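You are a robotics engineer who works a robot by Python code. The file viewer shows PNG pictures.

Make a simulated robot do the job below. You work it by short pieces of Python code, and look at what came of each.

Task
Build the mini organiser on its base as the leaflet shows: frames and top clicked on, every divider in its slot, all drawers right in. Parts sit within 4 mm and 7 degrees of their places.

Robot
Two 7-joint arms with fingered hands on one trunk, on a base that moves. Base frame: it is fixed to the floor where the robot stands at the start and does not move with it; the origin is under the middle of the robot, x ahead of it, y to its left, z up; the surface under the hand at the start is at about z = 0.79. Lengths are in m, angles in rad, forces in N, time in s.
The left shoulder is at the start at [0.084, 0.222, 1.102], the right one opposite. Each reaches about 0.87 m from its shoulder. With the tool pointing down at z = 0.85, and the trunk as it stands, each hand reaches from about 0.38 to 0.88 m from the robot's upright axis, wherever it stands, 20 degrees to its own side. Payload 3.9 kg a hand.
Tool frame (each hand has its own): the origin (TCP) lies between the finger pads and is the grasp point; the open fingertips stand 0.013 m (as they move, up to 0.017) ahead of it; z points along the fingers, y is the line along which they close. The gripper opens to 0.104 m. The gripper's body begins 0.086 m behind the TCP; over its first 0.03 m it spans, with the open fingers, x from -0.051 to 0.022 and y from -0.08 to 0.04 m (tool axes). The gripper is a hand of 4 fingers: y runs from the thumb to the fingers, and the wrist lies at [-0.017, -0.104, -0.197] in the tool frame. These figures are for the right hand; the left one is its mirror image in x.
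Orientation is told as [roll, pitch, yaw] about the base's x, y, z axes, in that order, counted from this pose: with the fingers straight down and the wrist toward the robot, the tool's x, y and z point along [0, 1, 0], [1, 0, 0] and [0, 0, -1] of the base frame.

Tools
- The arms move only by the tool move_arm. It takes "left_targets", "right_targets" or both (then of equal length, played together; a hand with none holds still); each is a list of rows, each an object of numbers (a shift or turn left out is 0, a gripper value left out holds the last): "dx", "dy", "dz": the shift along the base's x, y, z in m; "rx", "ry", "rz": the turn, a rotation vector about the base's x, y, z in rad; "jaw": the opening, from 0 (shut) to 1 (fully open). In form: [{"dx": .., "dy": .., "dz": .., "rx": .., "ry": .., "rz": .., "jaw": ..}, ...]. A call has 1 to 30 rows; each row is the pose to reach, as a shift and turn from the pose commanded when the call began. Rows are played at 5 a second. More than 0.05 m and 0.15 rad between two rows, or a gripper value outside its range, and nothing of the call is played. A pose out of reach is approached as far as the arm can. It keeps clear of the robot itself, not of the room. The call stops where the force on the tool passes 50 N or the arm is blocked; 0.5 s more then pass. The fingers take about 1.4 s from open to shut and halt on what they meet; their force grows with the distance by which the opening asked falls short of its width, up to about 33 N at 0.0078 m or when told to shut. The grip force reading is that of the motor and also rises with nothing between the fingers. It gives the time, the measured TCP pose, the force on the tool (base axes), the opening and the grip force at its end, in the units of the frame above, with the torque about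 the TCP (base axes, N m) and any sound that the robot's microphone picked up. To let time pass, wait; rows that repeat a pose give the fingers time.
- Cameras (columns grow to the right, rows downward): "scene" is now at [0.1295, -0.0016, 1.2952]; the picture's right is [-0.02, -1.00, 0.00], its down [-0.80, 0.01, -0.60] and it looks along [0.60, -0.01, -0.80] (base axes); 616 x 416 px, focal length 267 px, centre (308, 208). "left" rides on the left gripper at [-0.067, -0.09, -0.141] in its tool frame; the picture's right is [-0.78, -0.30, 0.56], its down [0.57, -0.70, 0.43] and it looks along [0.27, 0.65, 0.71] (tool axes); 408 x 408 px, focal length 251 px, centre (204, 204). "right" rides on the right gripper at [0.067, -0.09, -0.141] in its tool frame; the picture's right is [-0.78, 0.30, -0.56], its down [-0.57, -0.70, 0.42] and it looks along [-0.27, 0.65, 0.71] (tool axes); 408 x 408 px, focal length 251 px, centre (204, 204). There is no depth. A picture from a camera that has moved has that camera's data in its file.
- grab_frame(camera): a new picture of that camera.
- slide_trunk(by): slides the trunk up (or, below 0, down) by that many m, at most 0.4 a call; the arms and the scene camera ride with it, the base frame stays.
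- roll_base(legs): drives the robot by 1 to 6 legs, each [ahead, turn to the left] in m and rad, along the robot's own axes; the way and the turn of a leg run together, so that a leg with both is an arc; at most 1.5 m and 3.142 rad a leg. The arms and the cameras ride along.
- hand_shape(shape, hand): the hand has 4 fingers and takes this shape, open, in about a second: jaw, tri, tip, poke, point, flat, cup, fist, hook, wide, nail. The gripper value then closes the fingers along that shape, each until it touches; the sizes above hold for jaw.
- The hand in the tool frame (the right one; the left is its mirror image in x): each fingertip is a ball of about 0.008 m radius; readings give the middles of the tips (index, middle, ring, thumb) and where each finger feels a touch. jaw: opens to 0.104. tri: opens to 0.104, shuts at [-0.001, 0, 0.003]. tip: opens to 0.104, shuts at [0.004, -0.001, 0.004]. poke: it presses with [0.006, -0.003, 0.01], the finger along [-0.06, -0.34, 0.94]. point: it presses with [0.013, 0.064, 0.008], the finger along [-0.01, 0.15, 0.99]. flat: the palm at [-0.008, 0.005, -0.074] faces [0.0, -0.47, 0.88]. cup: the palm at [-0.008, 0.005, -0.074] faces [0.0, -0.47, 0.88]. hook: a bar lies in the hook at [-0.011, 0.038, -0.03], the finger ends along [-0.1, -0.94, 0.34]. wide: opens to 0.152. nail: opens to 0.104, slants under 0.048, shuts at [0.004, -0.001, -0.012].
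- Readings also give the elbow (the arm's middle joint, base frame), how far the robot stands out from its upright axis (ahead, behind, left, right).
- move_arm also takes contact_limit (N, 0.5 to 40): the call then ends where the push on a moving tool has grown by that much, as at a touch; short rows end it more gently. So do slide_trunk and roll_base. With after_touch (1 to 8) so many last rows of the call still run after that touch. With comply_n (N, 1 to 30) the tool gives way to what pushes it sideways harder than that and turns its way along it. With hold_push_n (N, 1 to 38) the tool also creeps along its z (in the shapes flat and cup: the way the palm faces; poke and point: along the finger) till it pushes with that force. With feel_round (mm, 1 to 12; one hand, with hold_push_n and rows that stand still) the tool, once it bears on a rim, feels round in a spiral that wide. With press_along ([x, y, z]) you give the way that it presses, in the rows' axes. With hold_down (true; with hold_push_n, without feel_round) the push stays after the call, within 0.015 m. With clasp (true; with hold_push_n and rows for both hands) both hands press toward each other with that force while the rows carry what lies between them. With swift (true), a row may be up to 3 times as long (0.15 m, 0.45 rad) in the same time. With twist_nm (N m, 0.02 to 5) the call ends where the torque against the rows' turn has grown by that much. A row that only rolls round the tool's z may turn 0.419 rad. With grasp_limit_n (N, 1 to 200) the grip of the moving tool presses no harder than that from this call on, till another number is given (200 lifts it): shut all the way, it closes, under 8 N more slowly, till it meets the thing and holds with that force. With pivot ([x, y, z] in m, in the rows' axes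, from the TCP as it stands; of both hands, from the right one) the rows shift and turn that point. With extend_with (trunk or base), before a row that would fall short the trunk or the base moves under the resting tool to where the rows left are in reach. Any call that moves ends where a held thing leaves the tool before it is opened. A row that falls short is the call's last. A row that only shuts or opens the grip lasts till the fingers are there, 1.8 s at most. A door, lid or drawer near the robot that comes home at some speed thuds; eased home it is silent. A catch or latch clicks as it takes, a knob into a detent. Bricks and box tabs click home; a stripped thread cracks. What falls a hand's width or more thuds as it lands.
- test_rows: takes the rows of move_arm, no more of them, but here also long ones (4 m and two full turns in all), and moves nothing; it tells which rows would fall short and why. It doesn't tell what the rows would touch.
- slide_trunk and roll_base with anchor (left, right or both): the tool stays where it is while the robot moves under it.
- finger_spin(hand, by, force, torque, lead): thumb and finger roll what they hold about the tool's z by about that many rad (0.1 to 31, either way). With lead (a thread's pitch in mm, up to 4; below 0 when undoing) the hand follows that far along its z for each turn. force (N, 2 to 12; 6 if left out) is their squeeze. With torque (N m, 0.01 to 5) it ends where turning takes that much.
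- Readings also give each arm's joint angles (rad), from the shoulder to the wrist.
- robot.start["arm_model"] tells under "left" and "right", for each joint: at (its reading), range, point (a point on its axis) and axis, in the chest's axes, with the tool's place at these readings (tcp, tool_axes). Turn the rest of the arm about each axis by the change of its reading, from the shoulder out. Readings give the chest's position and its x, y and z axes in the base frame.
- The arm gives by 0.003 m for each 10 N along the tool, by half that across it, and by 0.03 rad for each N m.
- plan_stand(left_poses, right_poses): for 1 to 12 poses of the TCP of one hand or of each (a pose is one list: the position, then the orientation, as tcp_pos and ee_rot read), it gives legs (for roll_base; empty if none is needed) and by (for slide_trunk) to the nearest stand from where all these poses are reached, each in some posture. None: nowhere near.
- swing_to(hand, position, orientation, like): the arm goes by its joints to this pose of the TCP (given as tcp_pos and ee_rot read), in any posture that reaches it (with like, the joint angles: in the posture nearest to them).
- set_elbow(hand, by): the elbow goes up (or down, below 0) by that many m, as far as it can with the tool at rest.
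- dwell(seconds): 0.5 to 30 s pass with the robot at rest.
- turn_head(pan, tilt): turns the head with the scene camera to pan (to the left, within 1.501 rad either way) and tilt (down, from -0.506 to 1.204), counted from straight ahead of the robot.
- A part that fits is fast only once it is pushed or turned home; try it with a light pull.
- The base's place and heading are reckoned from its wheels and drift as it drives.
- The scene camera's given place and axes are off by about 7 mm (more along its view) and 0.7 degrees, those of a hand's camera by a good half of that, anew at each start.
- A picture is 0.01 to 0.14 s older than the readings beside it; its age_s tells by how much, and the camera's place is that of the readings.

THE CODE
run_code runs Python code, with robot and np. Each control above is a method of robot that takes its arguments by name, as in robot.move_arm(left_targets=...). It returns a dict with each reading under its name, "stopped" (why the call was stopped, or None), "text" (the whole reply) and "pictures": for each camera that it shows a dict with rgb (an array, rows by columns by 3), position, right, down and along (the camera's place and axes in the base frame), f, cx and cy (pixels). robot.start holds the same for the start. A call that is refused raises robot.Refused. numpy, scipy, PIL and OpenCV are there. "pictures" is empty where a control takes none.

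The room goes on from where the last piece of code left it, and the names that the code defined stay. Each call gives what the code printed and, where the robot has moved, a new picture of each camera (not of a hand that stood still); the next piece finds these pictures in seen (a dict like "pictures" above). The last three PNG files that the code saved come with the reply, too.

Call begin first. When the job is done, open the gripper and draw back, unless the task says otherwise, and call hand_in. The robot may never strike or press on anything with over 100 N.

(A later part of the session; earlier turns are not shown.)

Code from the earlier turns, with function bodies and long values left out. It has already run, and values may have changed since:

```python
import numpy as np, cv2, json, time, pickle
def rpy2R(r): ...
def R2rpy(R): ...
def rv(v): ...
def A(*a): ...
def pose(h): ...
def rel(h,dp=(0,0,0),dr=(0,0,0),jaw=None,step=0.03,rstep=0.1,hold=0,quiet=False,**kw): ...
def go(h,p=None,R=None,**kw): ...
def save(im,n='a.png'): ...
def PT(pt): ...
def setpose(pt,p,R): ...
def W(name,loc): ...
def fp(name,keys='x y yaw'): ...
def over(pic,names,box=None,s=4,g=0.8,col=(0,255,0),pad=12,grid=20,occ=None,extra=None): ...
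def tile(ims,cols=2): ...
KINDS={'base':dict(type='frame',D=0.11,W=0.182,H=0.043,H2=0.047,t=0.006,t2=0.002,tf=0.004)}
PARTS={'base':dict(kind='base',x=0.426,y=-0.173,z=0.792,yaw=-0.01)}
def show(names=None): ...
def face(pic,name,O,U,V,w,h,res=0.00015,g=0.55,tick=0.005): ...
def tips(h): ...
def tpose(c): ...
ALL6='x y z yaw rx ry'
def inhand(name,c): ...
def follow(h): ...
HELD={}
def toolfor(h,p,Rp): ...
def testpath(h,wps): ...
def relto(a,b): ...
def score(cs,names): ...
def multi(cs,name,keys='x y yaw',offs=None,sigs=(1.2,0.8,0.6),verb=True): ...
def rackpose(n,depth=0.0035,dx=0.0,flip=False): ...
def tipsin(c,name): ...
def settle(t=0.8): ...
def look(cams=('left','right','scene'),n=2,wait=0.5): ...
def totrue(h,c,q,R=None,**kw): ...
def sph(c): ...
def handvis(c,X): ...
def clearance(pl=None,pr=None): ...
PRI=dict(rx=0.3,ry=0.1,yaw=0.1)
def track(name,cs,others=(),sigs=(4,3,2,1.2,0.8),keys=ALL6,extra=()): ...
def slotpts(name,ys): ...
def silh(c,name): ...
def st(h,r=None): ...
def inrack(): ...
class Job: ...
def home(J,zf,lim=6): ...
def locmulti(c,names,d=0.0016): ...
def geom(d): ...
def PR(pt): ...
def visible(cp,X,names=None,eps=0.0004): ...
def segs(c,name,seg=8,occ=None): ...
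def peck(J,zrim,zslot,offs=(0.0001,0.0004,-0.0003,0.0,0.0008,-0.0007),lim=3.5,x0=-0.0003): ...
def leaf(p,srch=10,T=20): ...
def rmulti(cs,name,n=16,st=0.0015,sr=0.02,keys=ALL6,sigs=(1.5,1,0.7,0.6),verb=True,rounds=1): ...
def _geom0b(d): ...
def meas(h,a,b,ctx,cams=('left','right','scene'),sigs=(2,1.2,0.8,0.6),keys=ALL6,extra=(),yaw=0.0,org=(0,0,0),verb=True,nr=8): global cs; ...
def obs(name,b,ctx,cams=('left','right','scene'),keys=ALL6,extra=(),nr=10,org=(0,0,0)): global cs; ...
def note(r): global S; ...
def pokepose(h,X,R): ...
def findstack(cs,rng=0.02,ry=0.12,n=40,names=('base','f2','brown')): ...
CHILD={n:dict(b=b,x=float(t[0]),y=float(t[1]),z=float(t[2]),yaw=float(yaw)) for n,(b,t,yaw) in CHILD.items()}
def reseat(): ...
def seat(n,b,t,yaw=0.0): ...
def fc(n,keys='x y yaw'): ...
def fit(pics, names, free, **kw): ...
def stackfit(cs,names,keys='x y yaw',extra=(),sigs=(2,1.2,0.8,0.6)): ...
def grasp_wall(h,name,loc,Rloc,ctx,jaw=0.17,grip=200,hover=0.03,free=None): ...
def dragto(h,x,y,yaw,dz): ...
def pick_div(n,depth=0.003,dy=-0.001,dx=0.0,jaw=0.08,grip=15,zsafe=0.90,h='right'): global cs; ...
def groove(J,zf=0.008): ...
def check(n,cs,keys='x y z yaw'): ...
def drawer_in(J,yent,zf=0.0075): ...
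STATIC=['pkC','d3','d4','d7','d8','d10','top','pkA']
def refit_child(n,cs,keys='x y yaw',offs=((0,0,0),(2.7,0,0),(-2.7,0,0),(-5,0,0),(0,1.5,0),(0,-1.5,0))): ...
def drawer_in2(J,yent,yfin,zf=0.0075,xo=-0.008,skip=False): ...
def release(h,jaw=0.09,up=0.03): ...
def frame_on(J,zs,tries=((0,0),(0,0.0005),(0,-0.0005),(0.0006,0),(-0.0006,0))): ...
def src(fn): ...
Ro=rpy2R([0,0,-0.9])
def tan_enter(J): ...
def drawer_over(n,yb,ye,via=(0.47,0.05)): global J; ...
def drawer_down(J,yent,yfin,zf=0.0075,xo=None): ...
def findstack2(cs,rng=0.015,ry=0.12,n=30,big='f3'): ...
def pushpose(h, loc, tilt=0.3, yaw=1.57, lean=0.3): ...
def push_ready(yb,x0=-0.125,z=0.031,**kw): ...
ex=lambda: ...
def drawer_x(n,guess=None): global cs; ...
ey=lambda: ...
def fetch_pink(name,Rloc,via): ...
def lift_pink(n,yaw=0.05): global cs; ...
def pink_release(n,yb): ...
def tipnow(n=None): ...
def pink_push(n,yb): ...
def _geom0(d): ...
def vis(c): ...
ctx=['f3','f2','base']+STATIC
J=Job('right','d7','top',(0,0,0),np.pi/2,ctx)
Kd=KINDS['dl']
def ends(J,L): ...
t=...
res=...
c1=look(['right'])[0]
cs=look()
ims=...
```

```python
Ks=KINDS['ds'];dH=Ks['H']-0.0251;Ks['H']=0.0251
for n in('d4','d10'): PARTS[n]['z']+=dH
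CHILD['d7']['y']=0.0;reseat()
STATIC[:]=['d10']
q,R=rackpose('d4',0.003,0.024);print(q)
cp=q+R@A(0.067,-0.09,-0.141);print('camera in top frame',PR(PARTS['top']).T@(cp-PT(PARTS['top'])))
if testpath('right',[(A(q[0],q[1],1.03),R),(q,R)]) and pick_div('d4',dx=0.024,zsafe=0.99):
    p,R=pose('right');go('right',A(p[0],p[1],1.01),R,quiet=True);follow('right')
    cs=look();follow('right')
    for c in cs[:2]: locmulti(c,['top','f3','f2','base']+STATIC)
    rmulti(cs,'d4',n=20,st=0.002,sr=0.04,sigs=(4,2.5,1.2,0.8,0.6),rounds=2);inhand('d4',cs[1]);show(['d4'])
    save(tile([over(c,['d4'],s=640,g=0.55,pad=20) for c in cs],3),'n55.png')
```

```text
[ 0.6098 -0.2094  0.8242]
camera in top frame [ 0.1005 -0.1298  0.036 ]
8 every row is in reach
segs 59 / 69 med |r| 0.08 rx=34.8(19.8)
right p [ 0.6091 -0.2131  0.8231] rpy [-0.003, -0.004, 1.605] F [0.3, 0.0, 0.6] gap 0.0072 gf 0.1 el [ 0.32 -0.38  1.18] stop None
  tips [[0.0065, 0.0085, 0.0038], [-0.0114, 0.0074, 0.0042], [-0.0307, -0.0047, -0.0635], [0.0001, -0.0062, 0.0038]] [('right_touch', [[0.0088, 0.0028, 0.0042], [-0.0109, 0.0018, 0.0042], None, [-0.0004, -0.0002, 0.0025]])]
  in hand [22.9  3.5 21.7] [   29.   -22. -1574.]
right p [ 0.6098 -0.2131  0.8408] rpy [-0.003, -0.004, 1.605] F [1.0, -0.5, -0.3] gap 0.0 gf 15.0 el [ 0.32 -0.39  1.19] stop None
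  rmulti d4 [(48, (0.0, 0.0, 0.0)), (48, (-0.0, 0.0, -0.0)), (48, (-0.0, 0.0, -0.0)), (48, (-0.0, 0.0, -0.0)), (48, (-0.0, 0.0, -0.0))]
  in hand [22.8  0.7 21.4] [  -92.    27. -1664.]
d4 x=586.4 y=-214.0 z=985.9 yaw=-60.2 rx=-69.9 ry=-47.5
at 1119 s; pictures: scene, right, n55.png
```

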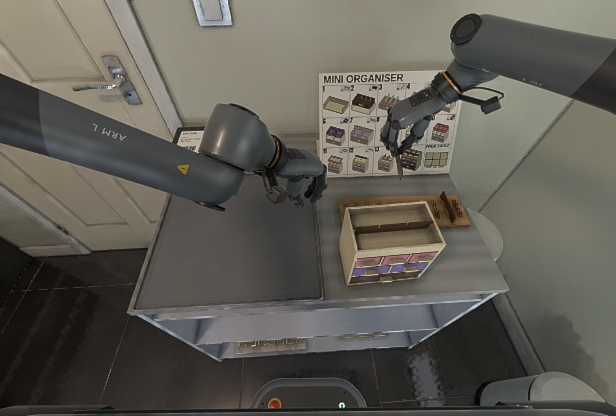

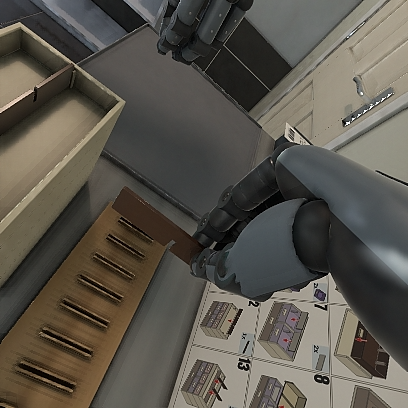

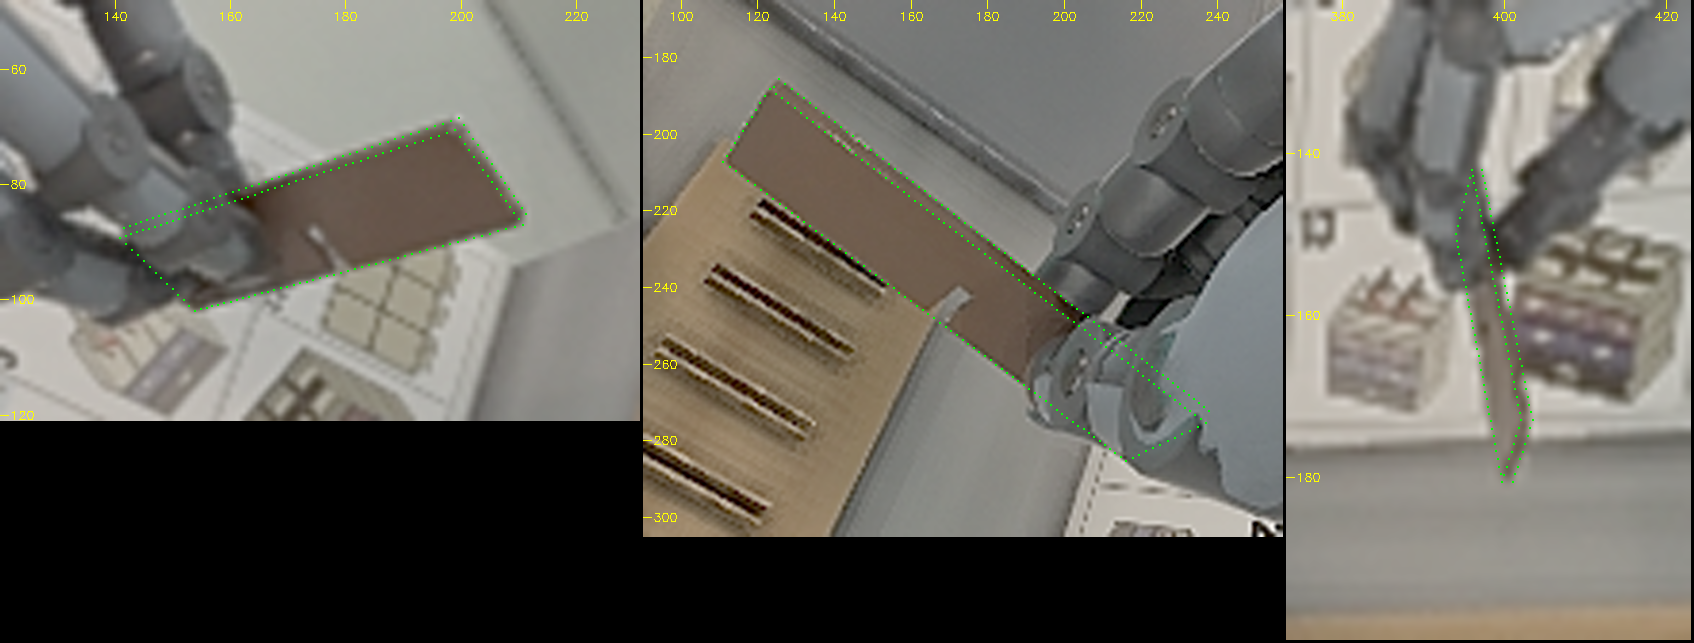

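```python
ctx=['f3','f2','base','d7']+STATIC
def short_over(n,y,pl):
    global J
    J=Job('right',n,'top',(0,y,0),0.0,ctx);Rp=PR(PARTS['top'])
    w2=toolfor('right',W('top',(0,y,0.055)),Rp);w3=toolfor('right',W('top',(0,y,0.006)),Rp)
    print(w2[0],R2rpy(w2[1]),clearance((pl,Ro),w2),clearance((pl,Ro),w3))
    if not testpath('right',[w2,w3]): return False
    go('left',pl,Ro,quiet=True);go('right',*w2,step=0.02,rstep=0.07,quiet=True);follow('right')
    J.m(sigs=(3,2,1.2,0.8,0.6),nr=12);J.to((0,0,0.042));J.m(nr=12);return True
if short_over('d4',0.030,A(0.47,0.025,1.005)):
    ims=[face(cs[0],'d4',(0.055,0.0015,0.03),(-1,0,0),(0,0,-1),0.11,0.04,res=0.00012),face(cs[1],'d4',(-0.055,-0.0015,0.03),(1,0,0),(0,0,-1),0.11,0.04,res=0.00012)]
    save(tile(ims+[over(c,['d4','d7'],s=900,g=0.55,pad=10) for c in cs[:2]],2),'n56.png')
```

```text
[ 0.4548 -0.1493  1.0046] [ 0.0373 -0.0764  1.7536] 0.09031217425192234 0.09086542368634437
4 every row is in reach
  d4/top t [-3.83  1.5  58.  ] r [ 5. 26. -4.] | hand [23.5  0.4 20.5] | sc 64/77 F [-0.28, 0.21, -0.08]
  d4/top t [-1.89 -1.2  42.58] r [-5.  6.  6.] | hand [25.2  0.7 20.7] | sc 56/76 F [0.61, 0.37, 0.14]
at 1124 s; pictures: scene, right, left, n56.png
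```

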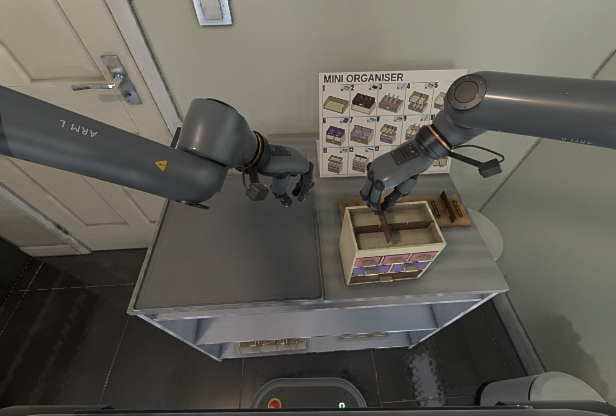

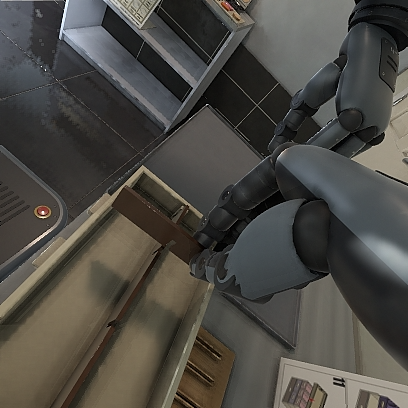

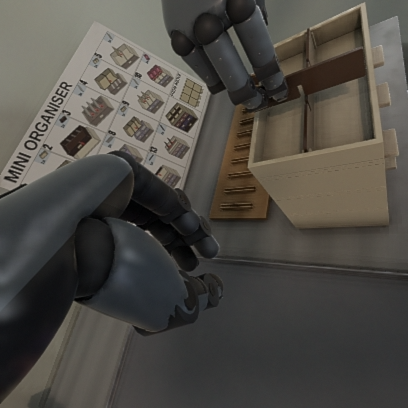

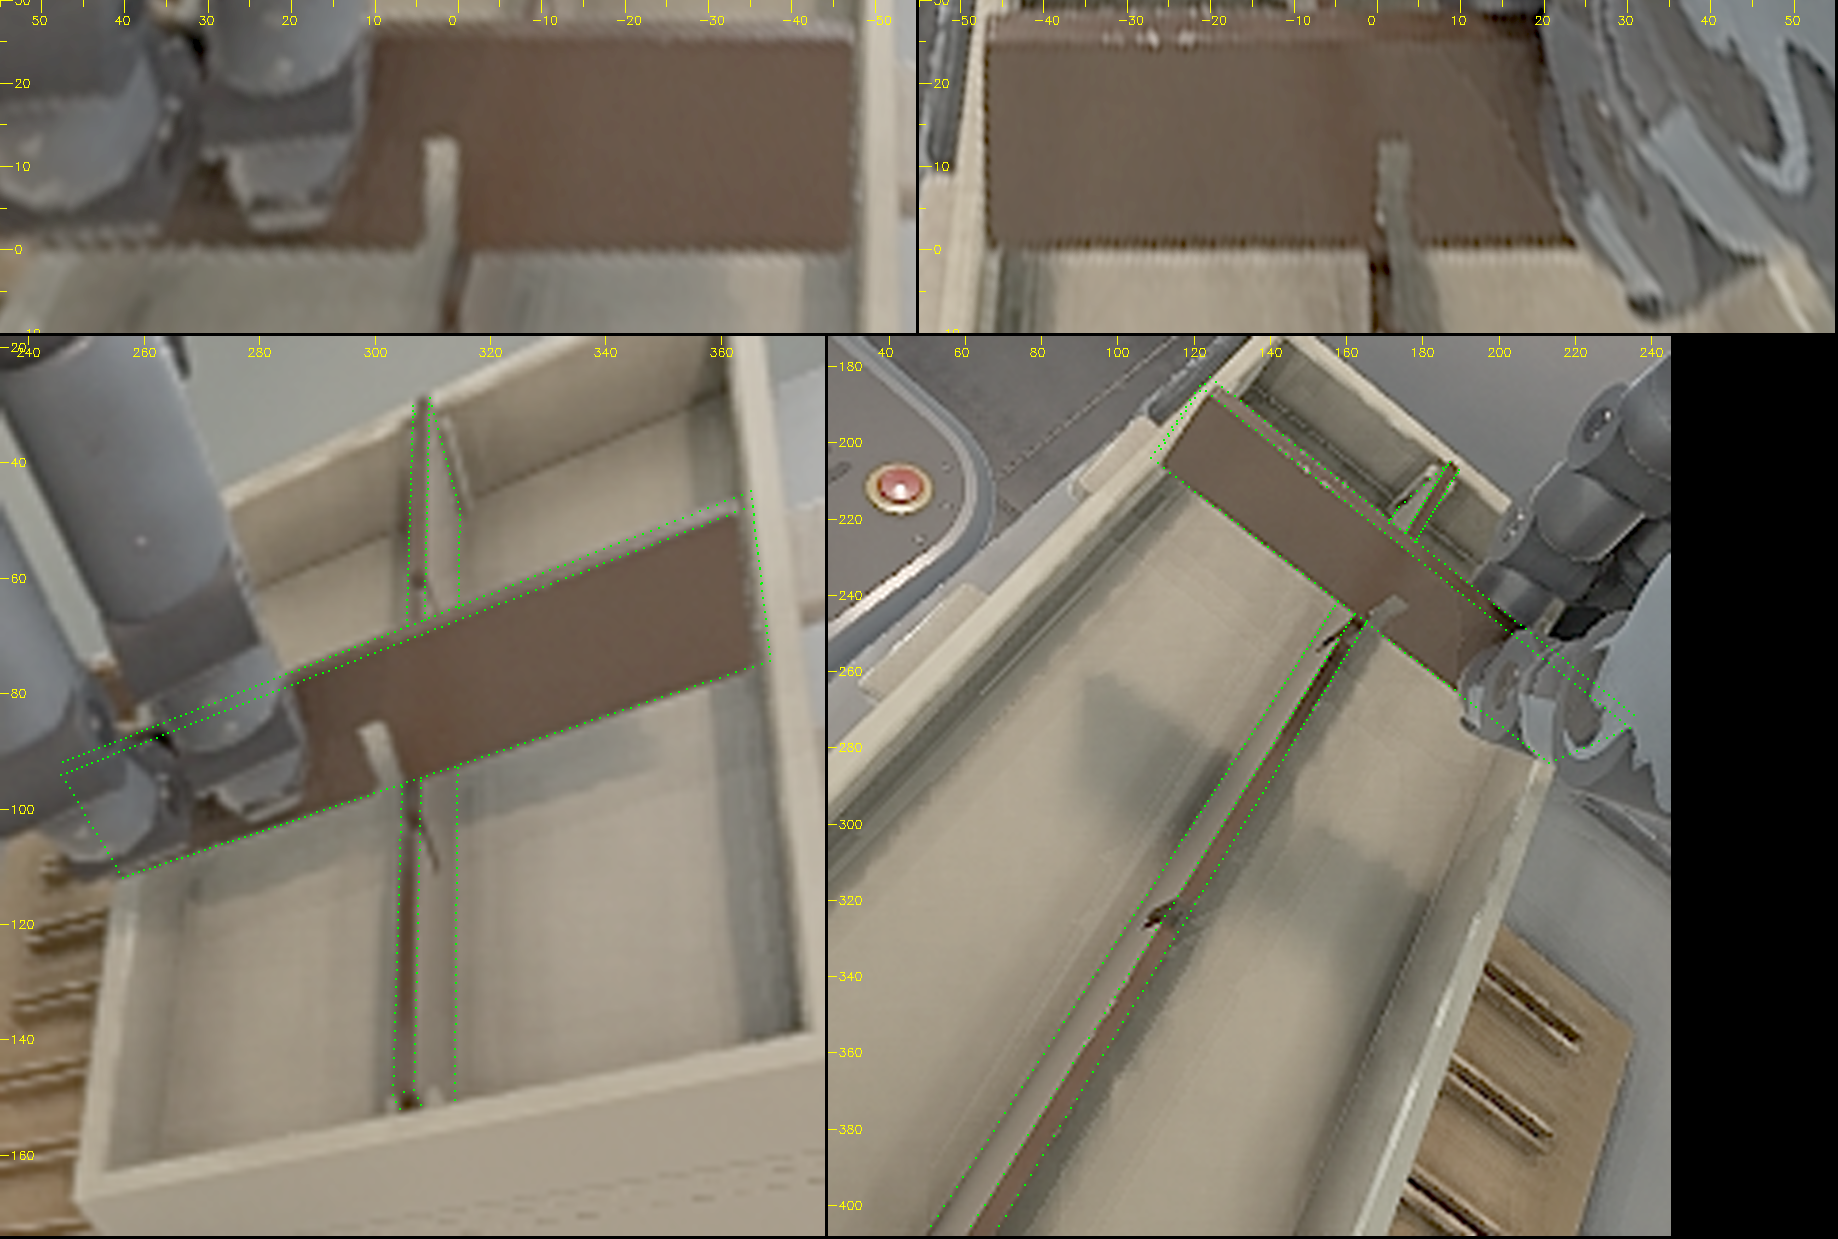

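```python
_geom0_prev2=_geom0
def _geom0(d):
    if d['type']!='nplate': return _geom0_prev2(d)
    a,b,H,w,h=d['L']/2,d['t']/2,d['H'],d['nw']/2,d['nh'];E=[]
    for s in(-1,1):
        E+=[((-a,s*b,0),(-w-0.001,s*b,0)),((w+0.001,s*b,0),(a,s*b,0)),((-a,s*b,H),(a,s*b,H)),((-a,s*b,0),(-a,s*b,H)),((a,s*b,0),(a,s*b,H)),((s*a,-b,H),(s*a,b,H))]
        for sx in(-1,1): E+=[((sx*w,s*b,0.002),(sx*w,s*b,h))]
    Bx=[((-a,-b,0),(-w,b,H)),((w,-b,0),(a,b,H)),((-w,-b,h),(w,b,H))]
    return np.array(E,float),np.array(Bx,float)
Ks.update(type='nplate',nw=0.0041,nh=0.013,t=0.003)
n,t,Rr=HELD['right'];HELD['right']=(n,t+A(-0.002,0,0),Rr)
J.m(nr=12)
fit(cs,['d4'],fp('d4',ALL6)+[(Ks,'L'),(Ks,'H'),(Ks,'nw')],sigs=(0.8,0.6),prior=PRI);inhand('d4',cs[1]);relto('d4','top')
def sfaces(n): return [face(cs[0],n,(0.055,0.0015,0.03),(-1,0,0),(0,0,-1),0.11,0.04,res=0.00012),face(cs[1],n,(-0.055,-0.0015,0.03),(1,0,0),(0,0,-1),0.11,0.04,res=0.00012)]
save(tile(sfaces('d4')+[over(c,['d4'],s=900,g=0.55,pad=10) for c in cs[:2]],2),'n57.png')
```

```text
d4/top t [ 0.09 -0.44 42.87] r [35.  5.  2.] | hand [23.2  1.3 20.4] | sc 64/81 F [0.29, 0.02, 0.34]
segs 81 / 82 med |r| 0.10 x=431.6(0.3) y=-151.7(0.2) z=972.3(0.2) yaw=94.0(5.2) rx=36.8(9.1) ry=4.2(5.5) L=98.7(0.7) H=24.9(0.2) nw=3.6(0.6)
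  in hand [23.   1.4 20.2] [  -34.     6. -1666.]
  d4 in top: t [ 0.27 29.66 43.05] r [36.8  4.3  4.2]
at 1125 s; pictures: scene, n57.png
```

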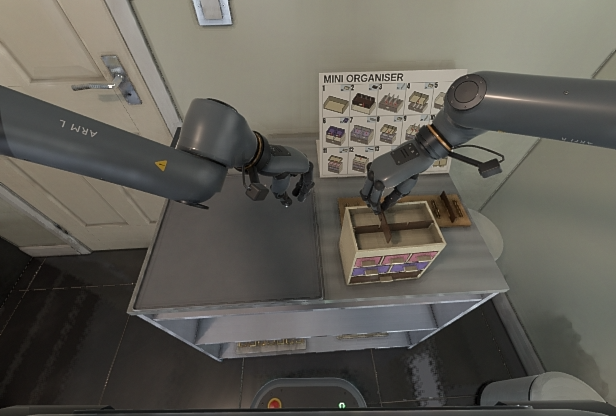

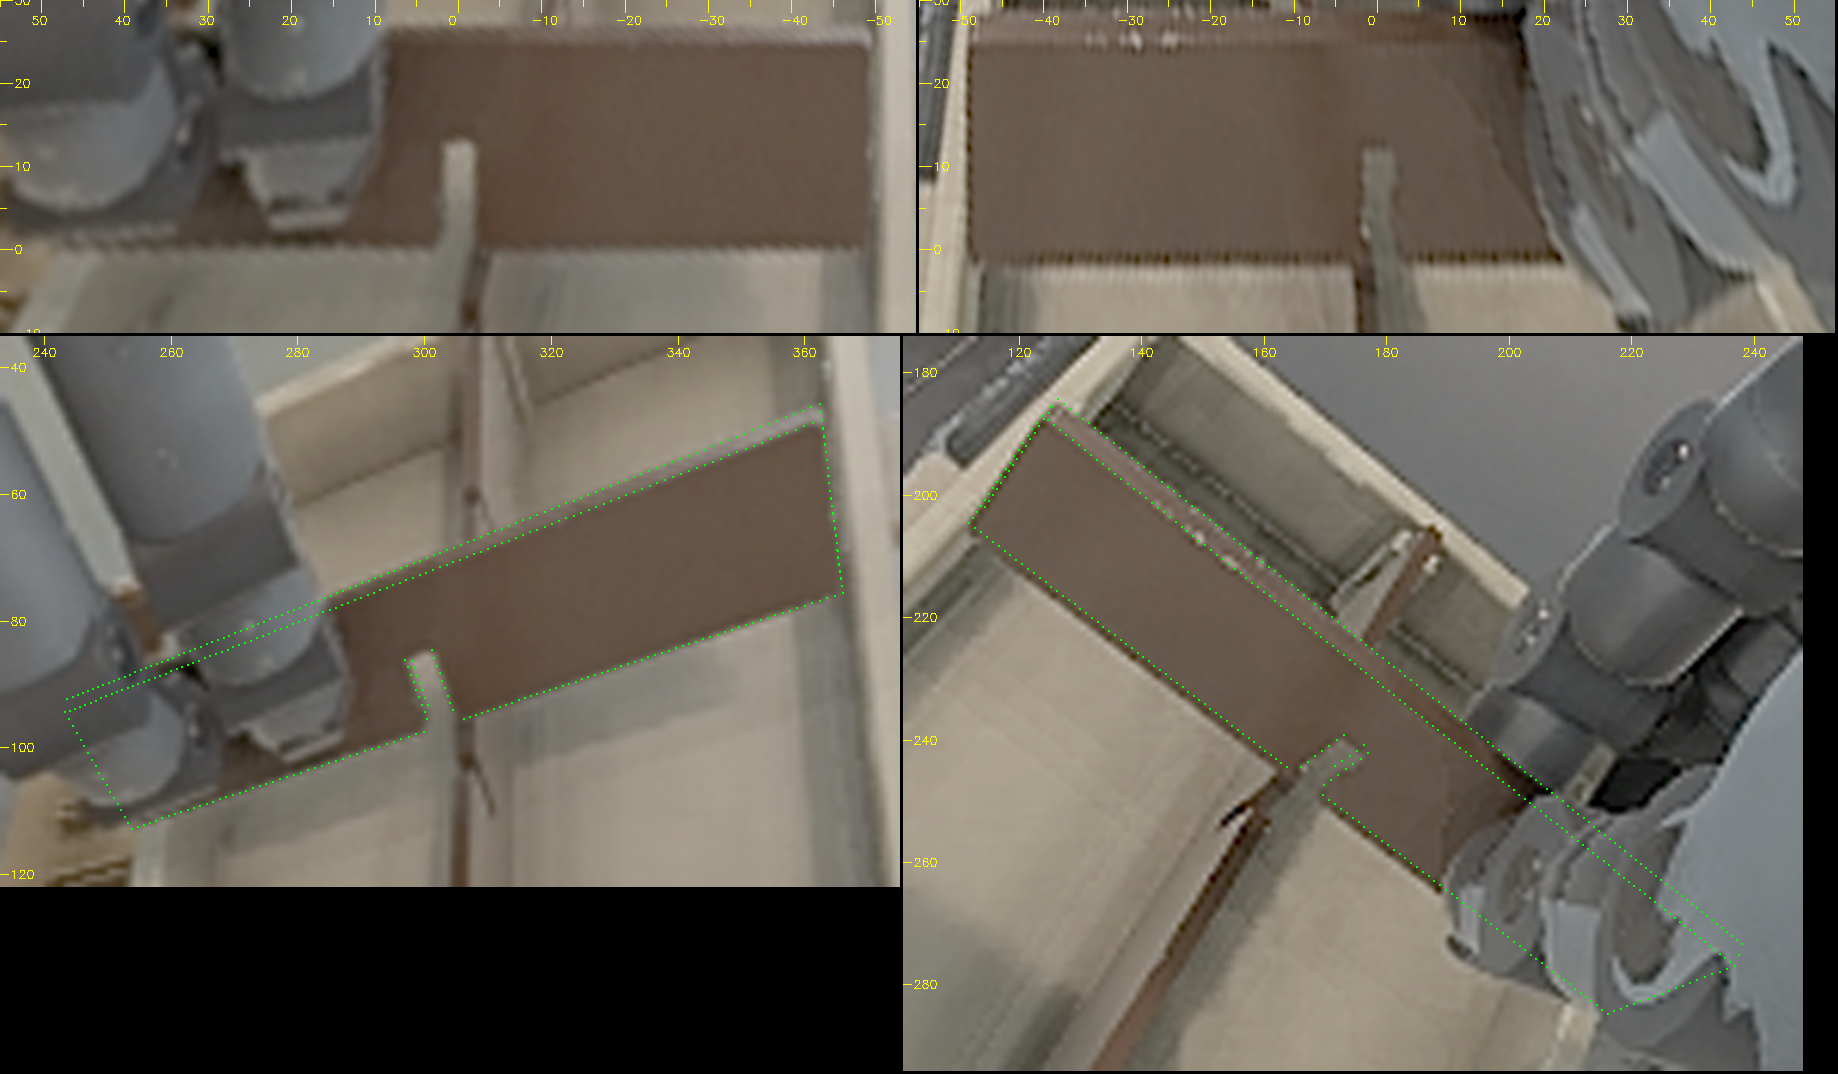

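```python
Ks.update(nw=0.004,H=0.025,L=0.0985)
setpose(PARTS['d4'],W('top',(0.0002,0.030-0.0012,0.0426)),PR(PARTS['top'])@rv(A(-0.005,0.005,0.005)))
fit(cs,['d4'],fp('d4',ALL6),sigs=(0.8,0.6),prior=PRI);inhand('d4',cs[1]);relto('d4','top');print(score(cs,['d4']))
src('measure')
save(tile(sfaces('d4'),2),'n58.png')
```

```text
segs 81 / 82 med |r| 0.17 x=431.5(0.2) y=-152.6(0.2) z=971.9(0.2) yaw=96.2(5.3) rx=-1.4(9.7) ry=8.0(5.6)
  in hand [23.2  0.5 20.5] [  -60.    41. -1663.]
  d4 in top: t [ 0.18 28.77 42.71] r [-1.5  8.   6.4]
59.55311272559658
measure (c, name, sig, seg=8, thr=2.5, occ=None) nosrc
at 1125 s; pictures: n58.png
```

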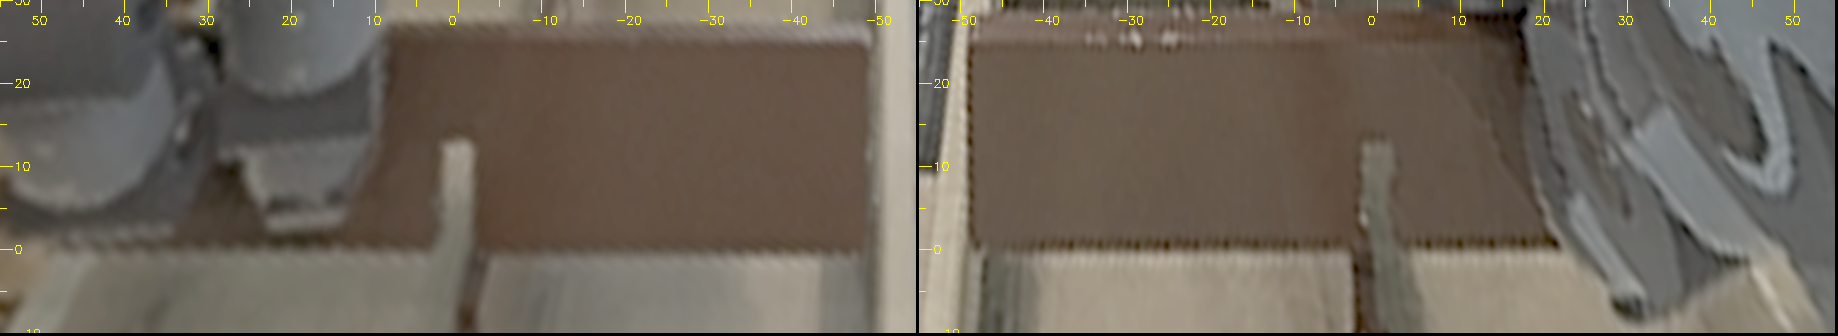

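```python
def sm(): return J.m(nr=0,sigs=(1.0,0.7,0.6))
def short_enter():
    for k in range(6):
        J.to((0,0,0.035));t,r=sm()
        if abs(t[0])<0.0005 and abs(t[1])<0.0005 and np.abs(r).max()<0.015: break
    res=rel('right',(0,0,0.0245-t[2]),contact_limit=2.0,step=0.001);t,r=sm()
    return res['stopped'] is None and np.abs(r).max()<0.035
print(short_enter())
save(tile(sfaces('d4')+[over(c,['d4'],s=900,g=0.55,pad=20) for c in cs[:2]],2),'n59.png')
```

```text
d4/top t [ 0.67  0.   34.81] r [-2. -3. -5.] | hand [22.9  0.4 20.5] | sc 58/81 F [-0.1, -0.19, -0.1]
  d4/top t [-0.44 -0.06 34.58] r [-2. -2. -4.] | hand [23.3  0.5 20.6] | sc 56/78 F [0.26, 0.07, -0.34]
right p [ 0.4563 -0.149   0.9723] rpy [0.005, -0.062, 1.749] F [0.6, 0.3, 0.4] gap 0.0 gf 15.4 el [ 0.24 -0.47  1.28] stop None
  d4/top t [ 0.21  0.9  24.14] r [ 1. -9. -2.] | hand [22.9  0.2 20.3] | sc 56/70 F [-0.11, 0.19, -0.35]
True
at 1130 s; pictures: scene, right, n59.png
```

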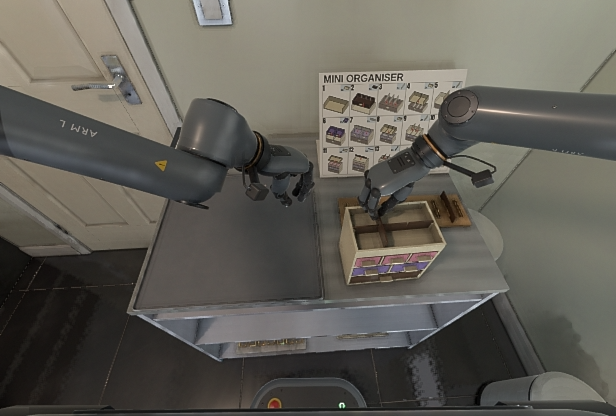

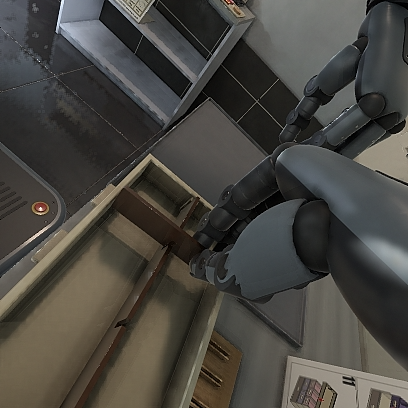

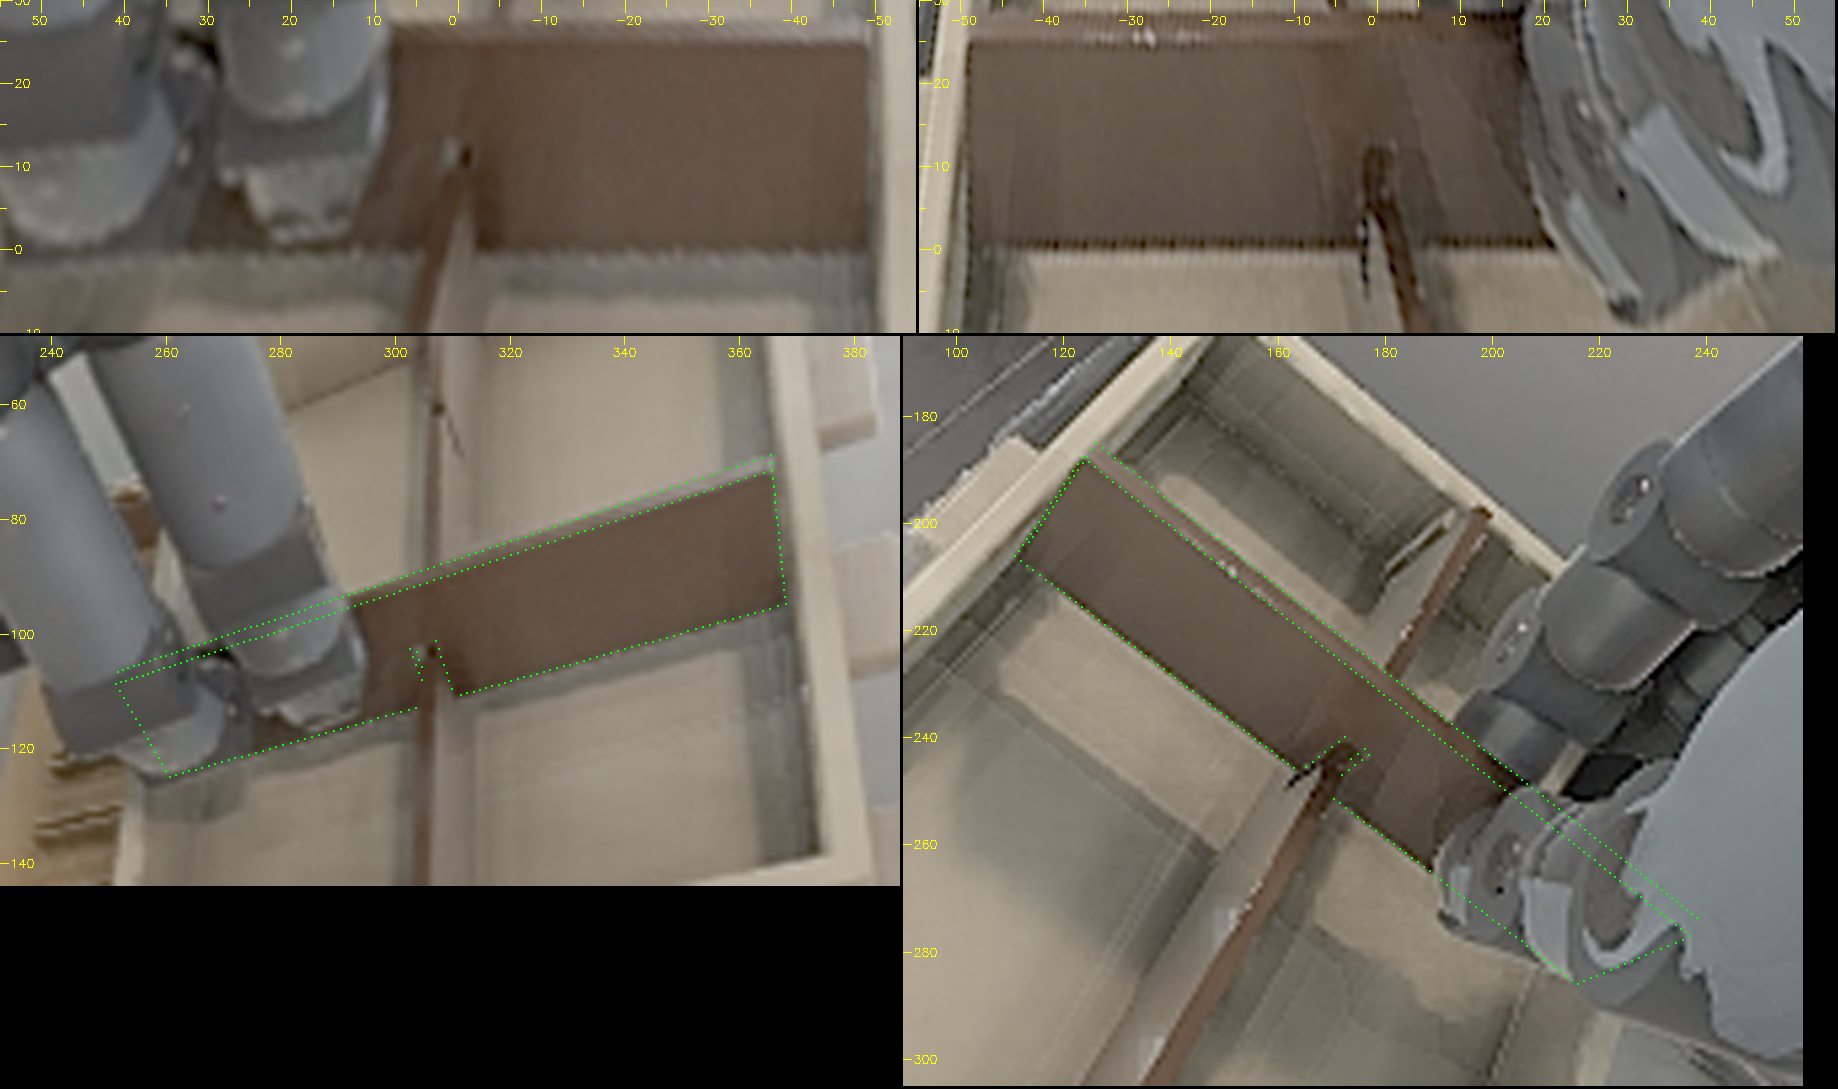

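```python
def short_mate():
    for o in(0,-0.0005,0.0005,-0.001,0.001):
        for k in range(4):
            J.to((0,o,0.0232));t,r=sm()
            if abs(t[0])<0.0006 and abs(t[1]-o)<0.0004: break
        res=rel('right',(0,0,0.016-t[2]),contact_limit=2.0,step=0.001);t,r=sm()
        if res['stopped'] is None and t[2]<0.0178 and np.abs(r).max()<0.04: return True
        rel('right',(0,0,0.007),step=0.002,quiet=True);sm()
    return False
ok=short_mate();print(ok)
if ok: res=rel('right',(0,0,0.004-J.t[2]),contact_limit=3.5,step=0.001);sm()
save(tile([over(c,['d4'],s=900,g=0.55,pad=30) for c in cs[:2]],2),'n60.png')
```

```text
d4/top t [-0.24 -0.52 22.9 ] r [2. 3. 9.] | hand [23.   0.6 20.9] | sc 55/72 F [-0.25, -0.01, -0.17]
  d4/top t [-0.01 -0.43 23.76] r [1. 1. 0.] | hand [23.1  0.6 20.9] | sc 56/74 F [0.16, 0.44, 0.06]
  d4/top t [ 0.36  0.01 22.6 ] r [-7.  4.  6.] | hand [22.9  0.2 20.7] | sc 55/69 F [-0.28, -0.61, -0.22]
right p [ 0.4555 -0.1478  0.9645] rpy [0.018, -0.064, 1.749] F [-0.3, -2.0, 0.3] gap 0.0 gf 14.5 el [ 0.24 -0.46  1.28] stop None
  d4/top t [-0.54  0.24 15.92] r [-0.  4. 10.] | hand [23.3 -0.2 20.2] | sc 53/67 F [0.2, -0.79, -0.02]
True
right p [ 0.4554 -0.1479  0.9578] rpy [0.016, -0.064, 1.75] F [-0.1, -0.7, 0.4] gap 0.0 gf 15.2 el [ 0.24 -0.46  1.28] stop stopped in row 11 (right hand): the force on the tool changed by as much as
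  d4/top t [0.19 0.24 8.88] r [-6. -5. 14.] | hand [23.  -0.4 20. ] | sc 49/63 F [-0.49, -1.07, 0.91]
at 1139 s; pictures: scene, right, n60.png
```

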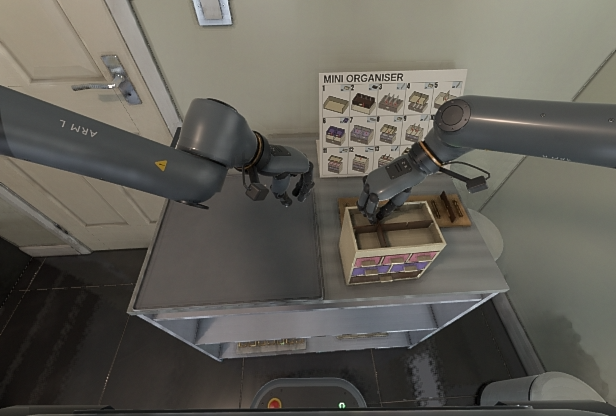

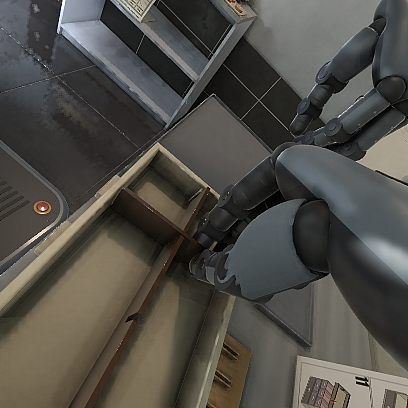

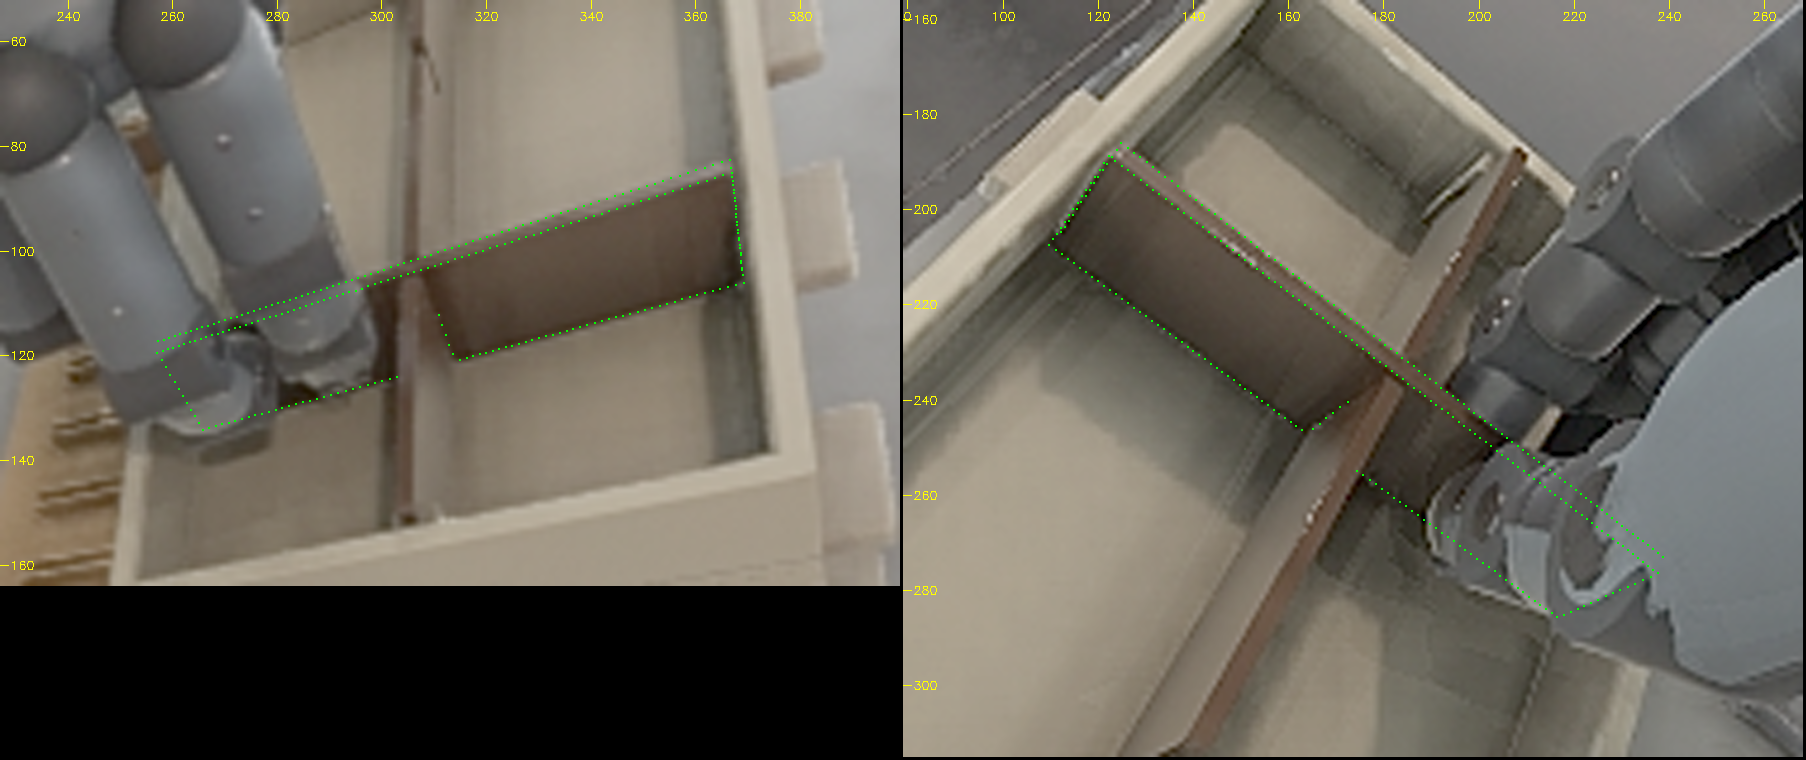

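```python
rel('right',(0,-0.0004,-0.001),step=0.001,contact_limit=2.5,quiet=True)
rel('right',jaw=0.09,hold=2,quiet=True);HELD.pop('right',None);tips('right')
rel('right',(0,0,0.02),step=0.003,quiet=True);rel('right',(0,0,0.03),quiet=True)
seat('d4','top',(0,0.030,0.008))
cs=look()
for c in cs[:2]: locmulti(c,['top']+ctx)
stackfit(cs,['base','f2','f3','top'],sigs=(1.5,1,0.7));show(['base'])
check('d4',cs,ALL6)
save(tile([over(c,['d4'],s=900,g=0.55,pad=30) for c in cs[:2]],2),'n61.png');reseat()
```

```text
tips [[0.0087, 0.0119, 0.0036], [-0.0105, 0.0119, 0.0048], [-0.0302, -0.0071, -0.0547], [-0.0005, -0.013, 0.0029]] []
segs 553 / 505 med |r| 0.16 x=434.2(0.2) y=-181.0(0.2) yaw=89.2(1.2)
base x=434.2 y=-181.0 z=790.4 yaw=89.2 rx=0.0 ry=0.0
segs 78 / 85 med |r| 0.11 x=431.2(0.4) y=-150.2(0.2) z=938.2(0.1) yaw=103.3(4.1) rx=24.3(10.2) ry=-0.0(5.3)
  d4 in top: t [-0.27 30.95  8.97] r [24.3  0.2 14.1]
at 1144 s; pictures: scene, right, n61.png
```

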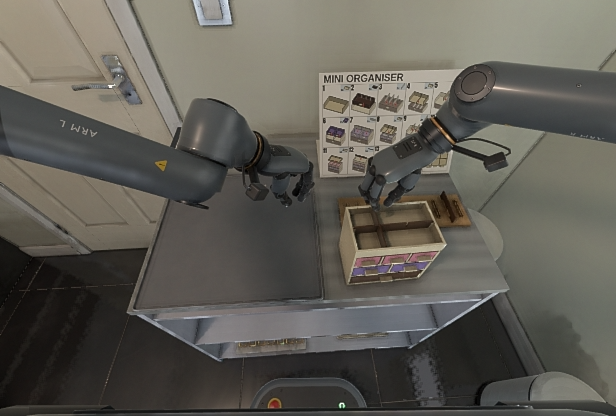

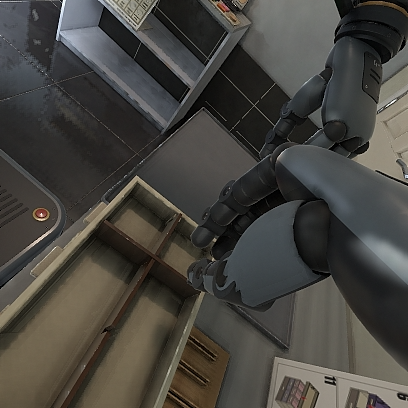

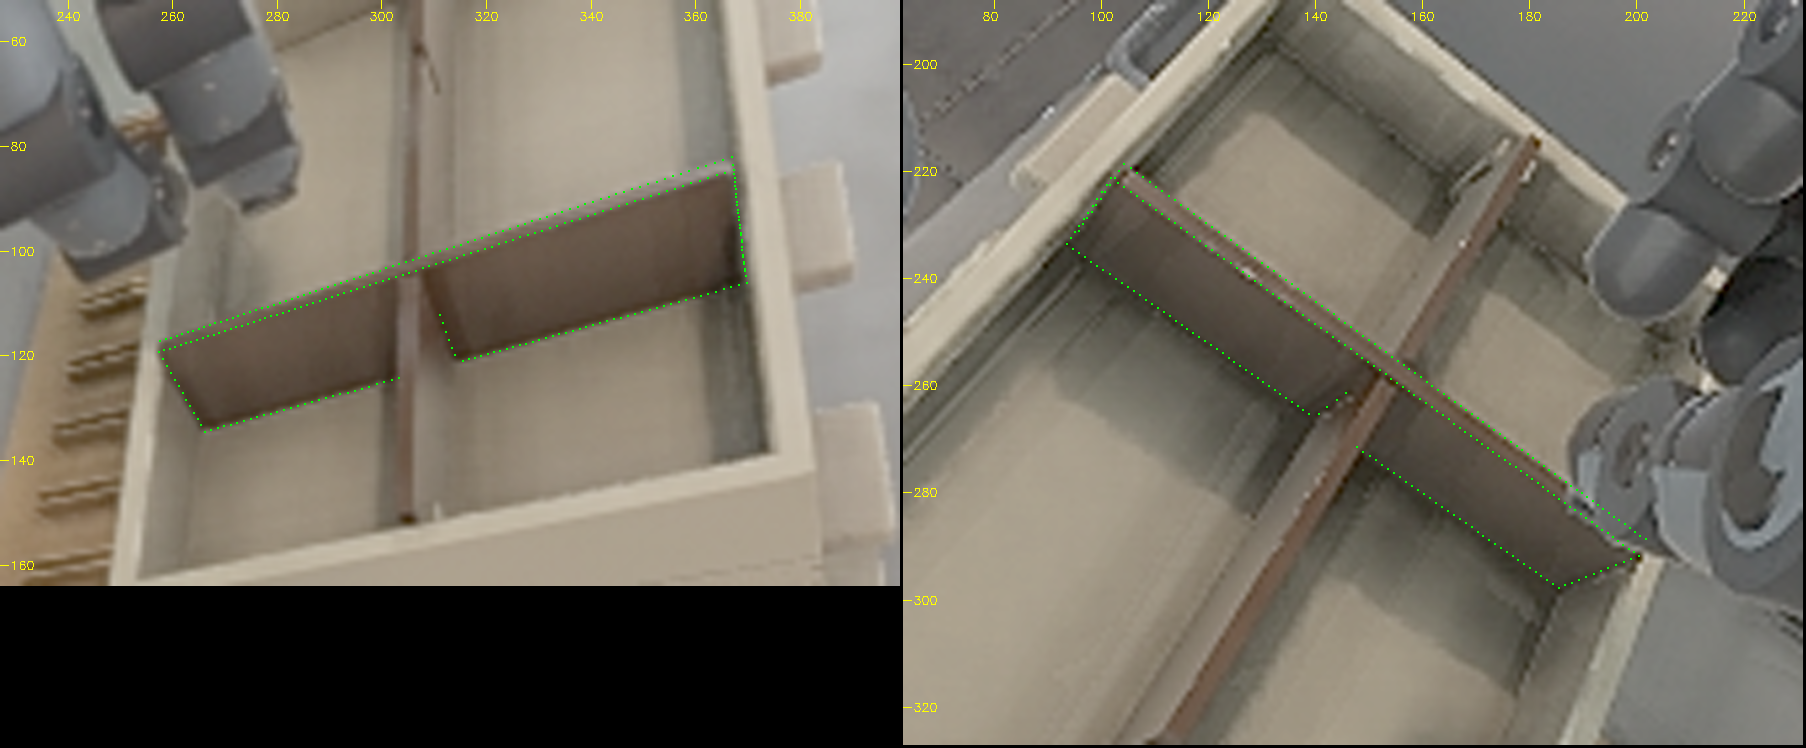

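```python
seat('d4','top',(0,0.0303,0.0083),0.014)
STATIC[:]=[]
ctx=['f3','f2','base','d7','d4']
q,R=rackpose('d10',0.003,0.024);print(q)
if testpath('right',[(A(q[0],q[1],1.01),R),(q,R)]):
    go('right',A(q[0],q[1],1.01),R,jaw=0.08,quiet=True,step=0.035)
    go('right',q+A(0,-0.001,0.03),R,quiet=True)
    c=look(['right'])[0];nb=['d10','base','f2','f3','top','ch9','ch11','ch8']
    print(locmulti(c,nb[1:4]))
    fit([c],nb[:4],fp('d10','rx'),camfree=[c['id']],sigs=(2,1.2,0.8,0.6),prior=dict(rx=0.1))
    print(c['dpar'],tpose(c)[0]-pose('right')[0]);tipsin(c,'d10')
    save(over(c,['d10'],s=900,g=0.55,pad=40),'n62.png')
```

```text
[ 0.6163 -0.4021  0.8235]
9 right hand would fall short: row 9 (row 9: the arm is stretched; short by 0.032 m and 0.0 rad; the last pose is in reach with the trunk moved by -0.05 m; with extend_with the robot looks for a place from which the rows are in reach)
at 1144 s; pictures: scene
```

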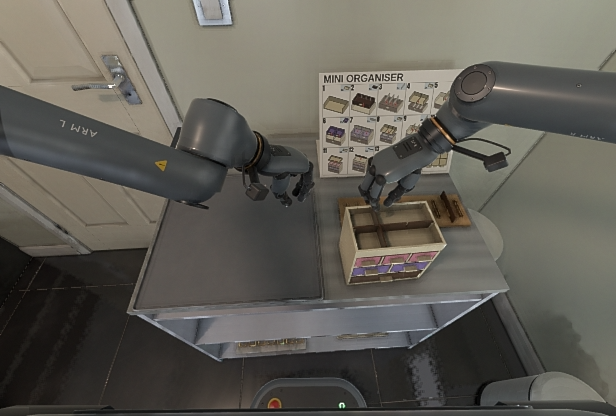

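```python
go('right',A(q[0],q[1],1.01),R,jaw=0.08,quiet=True,step=0.035)
rel('left',(0,0,0.06),quiet=True)
r=note(robot.slide_trunk(by=-0.06));st('right');st('left');print(r['chest position'] if 'chest position' in r else '')
if testpath('right',[(q+A(0,0,0.03),R),(q,R)]):
    go('right',q+A(0,-0.001,0.03),R,quiet=True)
    c=look(['right'])[0];nb=['d10','base','f2','f3','top']
    print(locmulti(c,nb[1:]))
    fit([c],nb,fp('d10','rx'),camfree=[c['id']],sigs=(2,1.2,0.8,0.6),prior=dict(rx=0.1))
    print(c['dpar'],tpose(c)[0]-pose('right')[0]);tipsin(c,'d10')
    save(over(c,['d10'],s=900,g=0.55,pad=40),'n62.png')
```

```text
right p [ 0.6159 -0.4016  0.9491] rpy [-0.004, -0.001, 1.602] F [-0.2, -0.1, -0.2] gap 0.0081 gf 0.0 el [ 0.3  -0.42  1.2 ] stop None
left p [0.4692 0.0234 1.0055] rpy [0.0, -0.005, -0.905] F [-0.1, 0.3, 1.0] gap 0.0109 gf 0.1 el [0.25 0.38 1.37] stop None
[0.0007, -0.0002, 1.1674]
3 every row is in reach
[61, 61, 61, 61, 60]
segs 125 / 139 med |r| 0.15 rx=57.7(9.7)
[-0.0013  0.0006 -0.0006 -0.0001  0.001  -0.0004  0.    ] [-0.0001 -0.0001 -0.0006]
  tips in d10 [[15.3, 12.0, 47.7], [34.5, 11.9, 46.5], [53.9, -3.7, 107.1], [24.4, -12.9, 49.8]]
at 1150 s; pictures: scene, right, n62.png
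```

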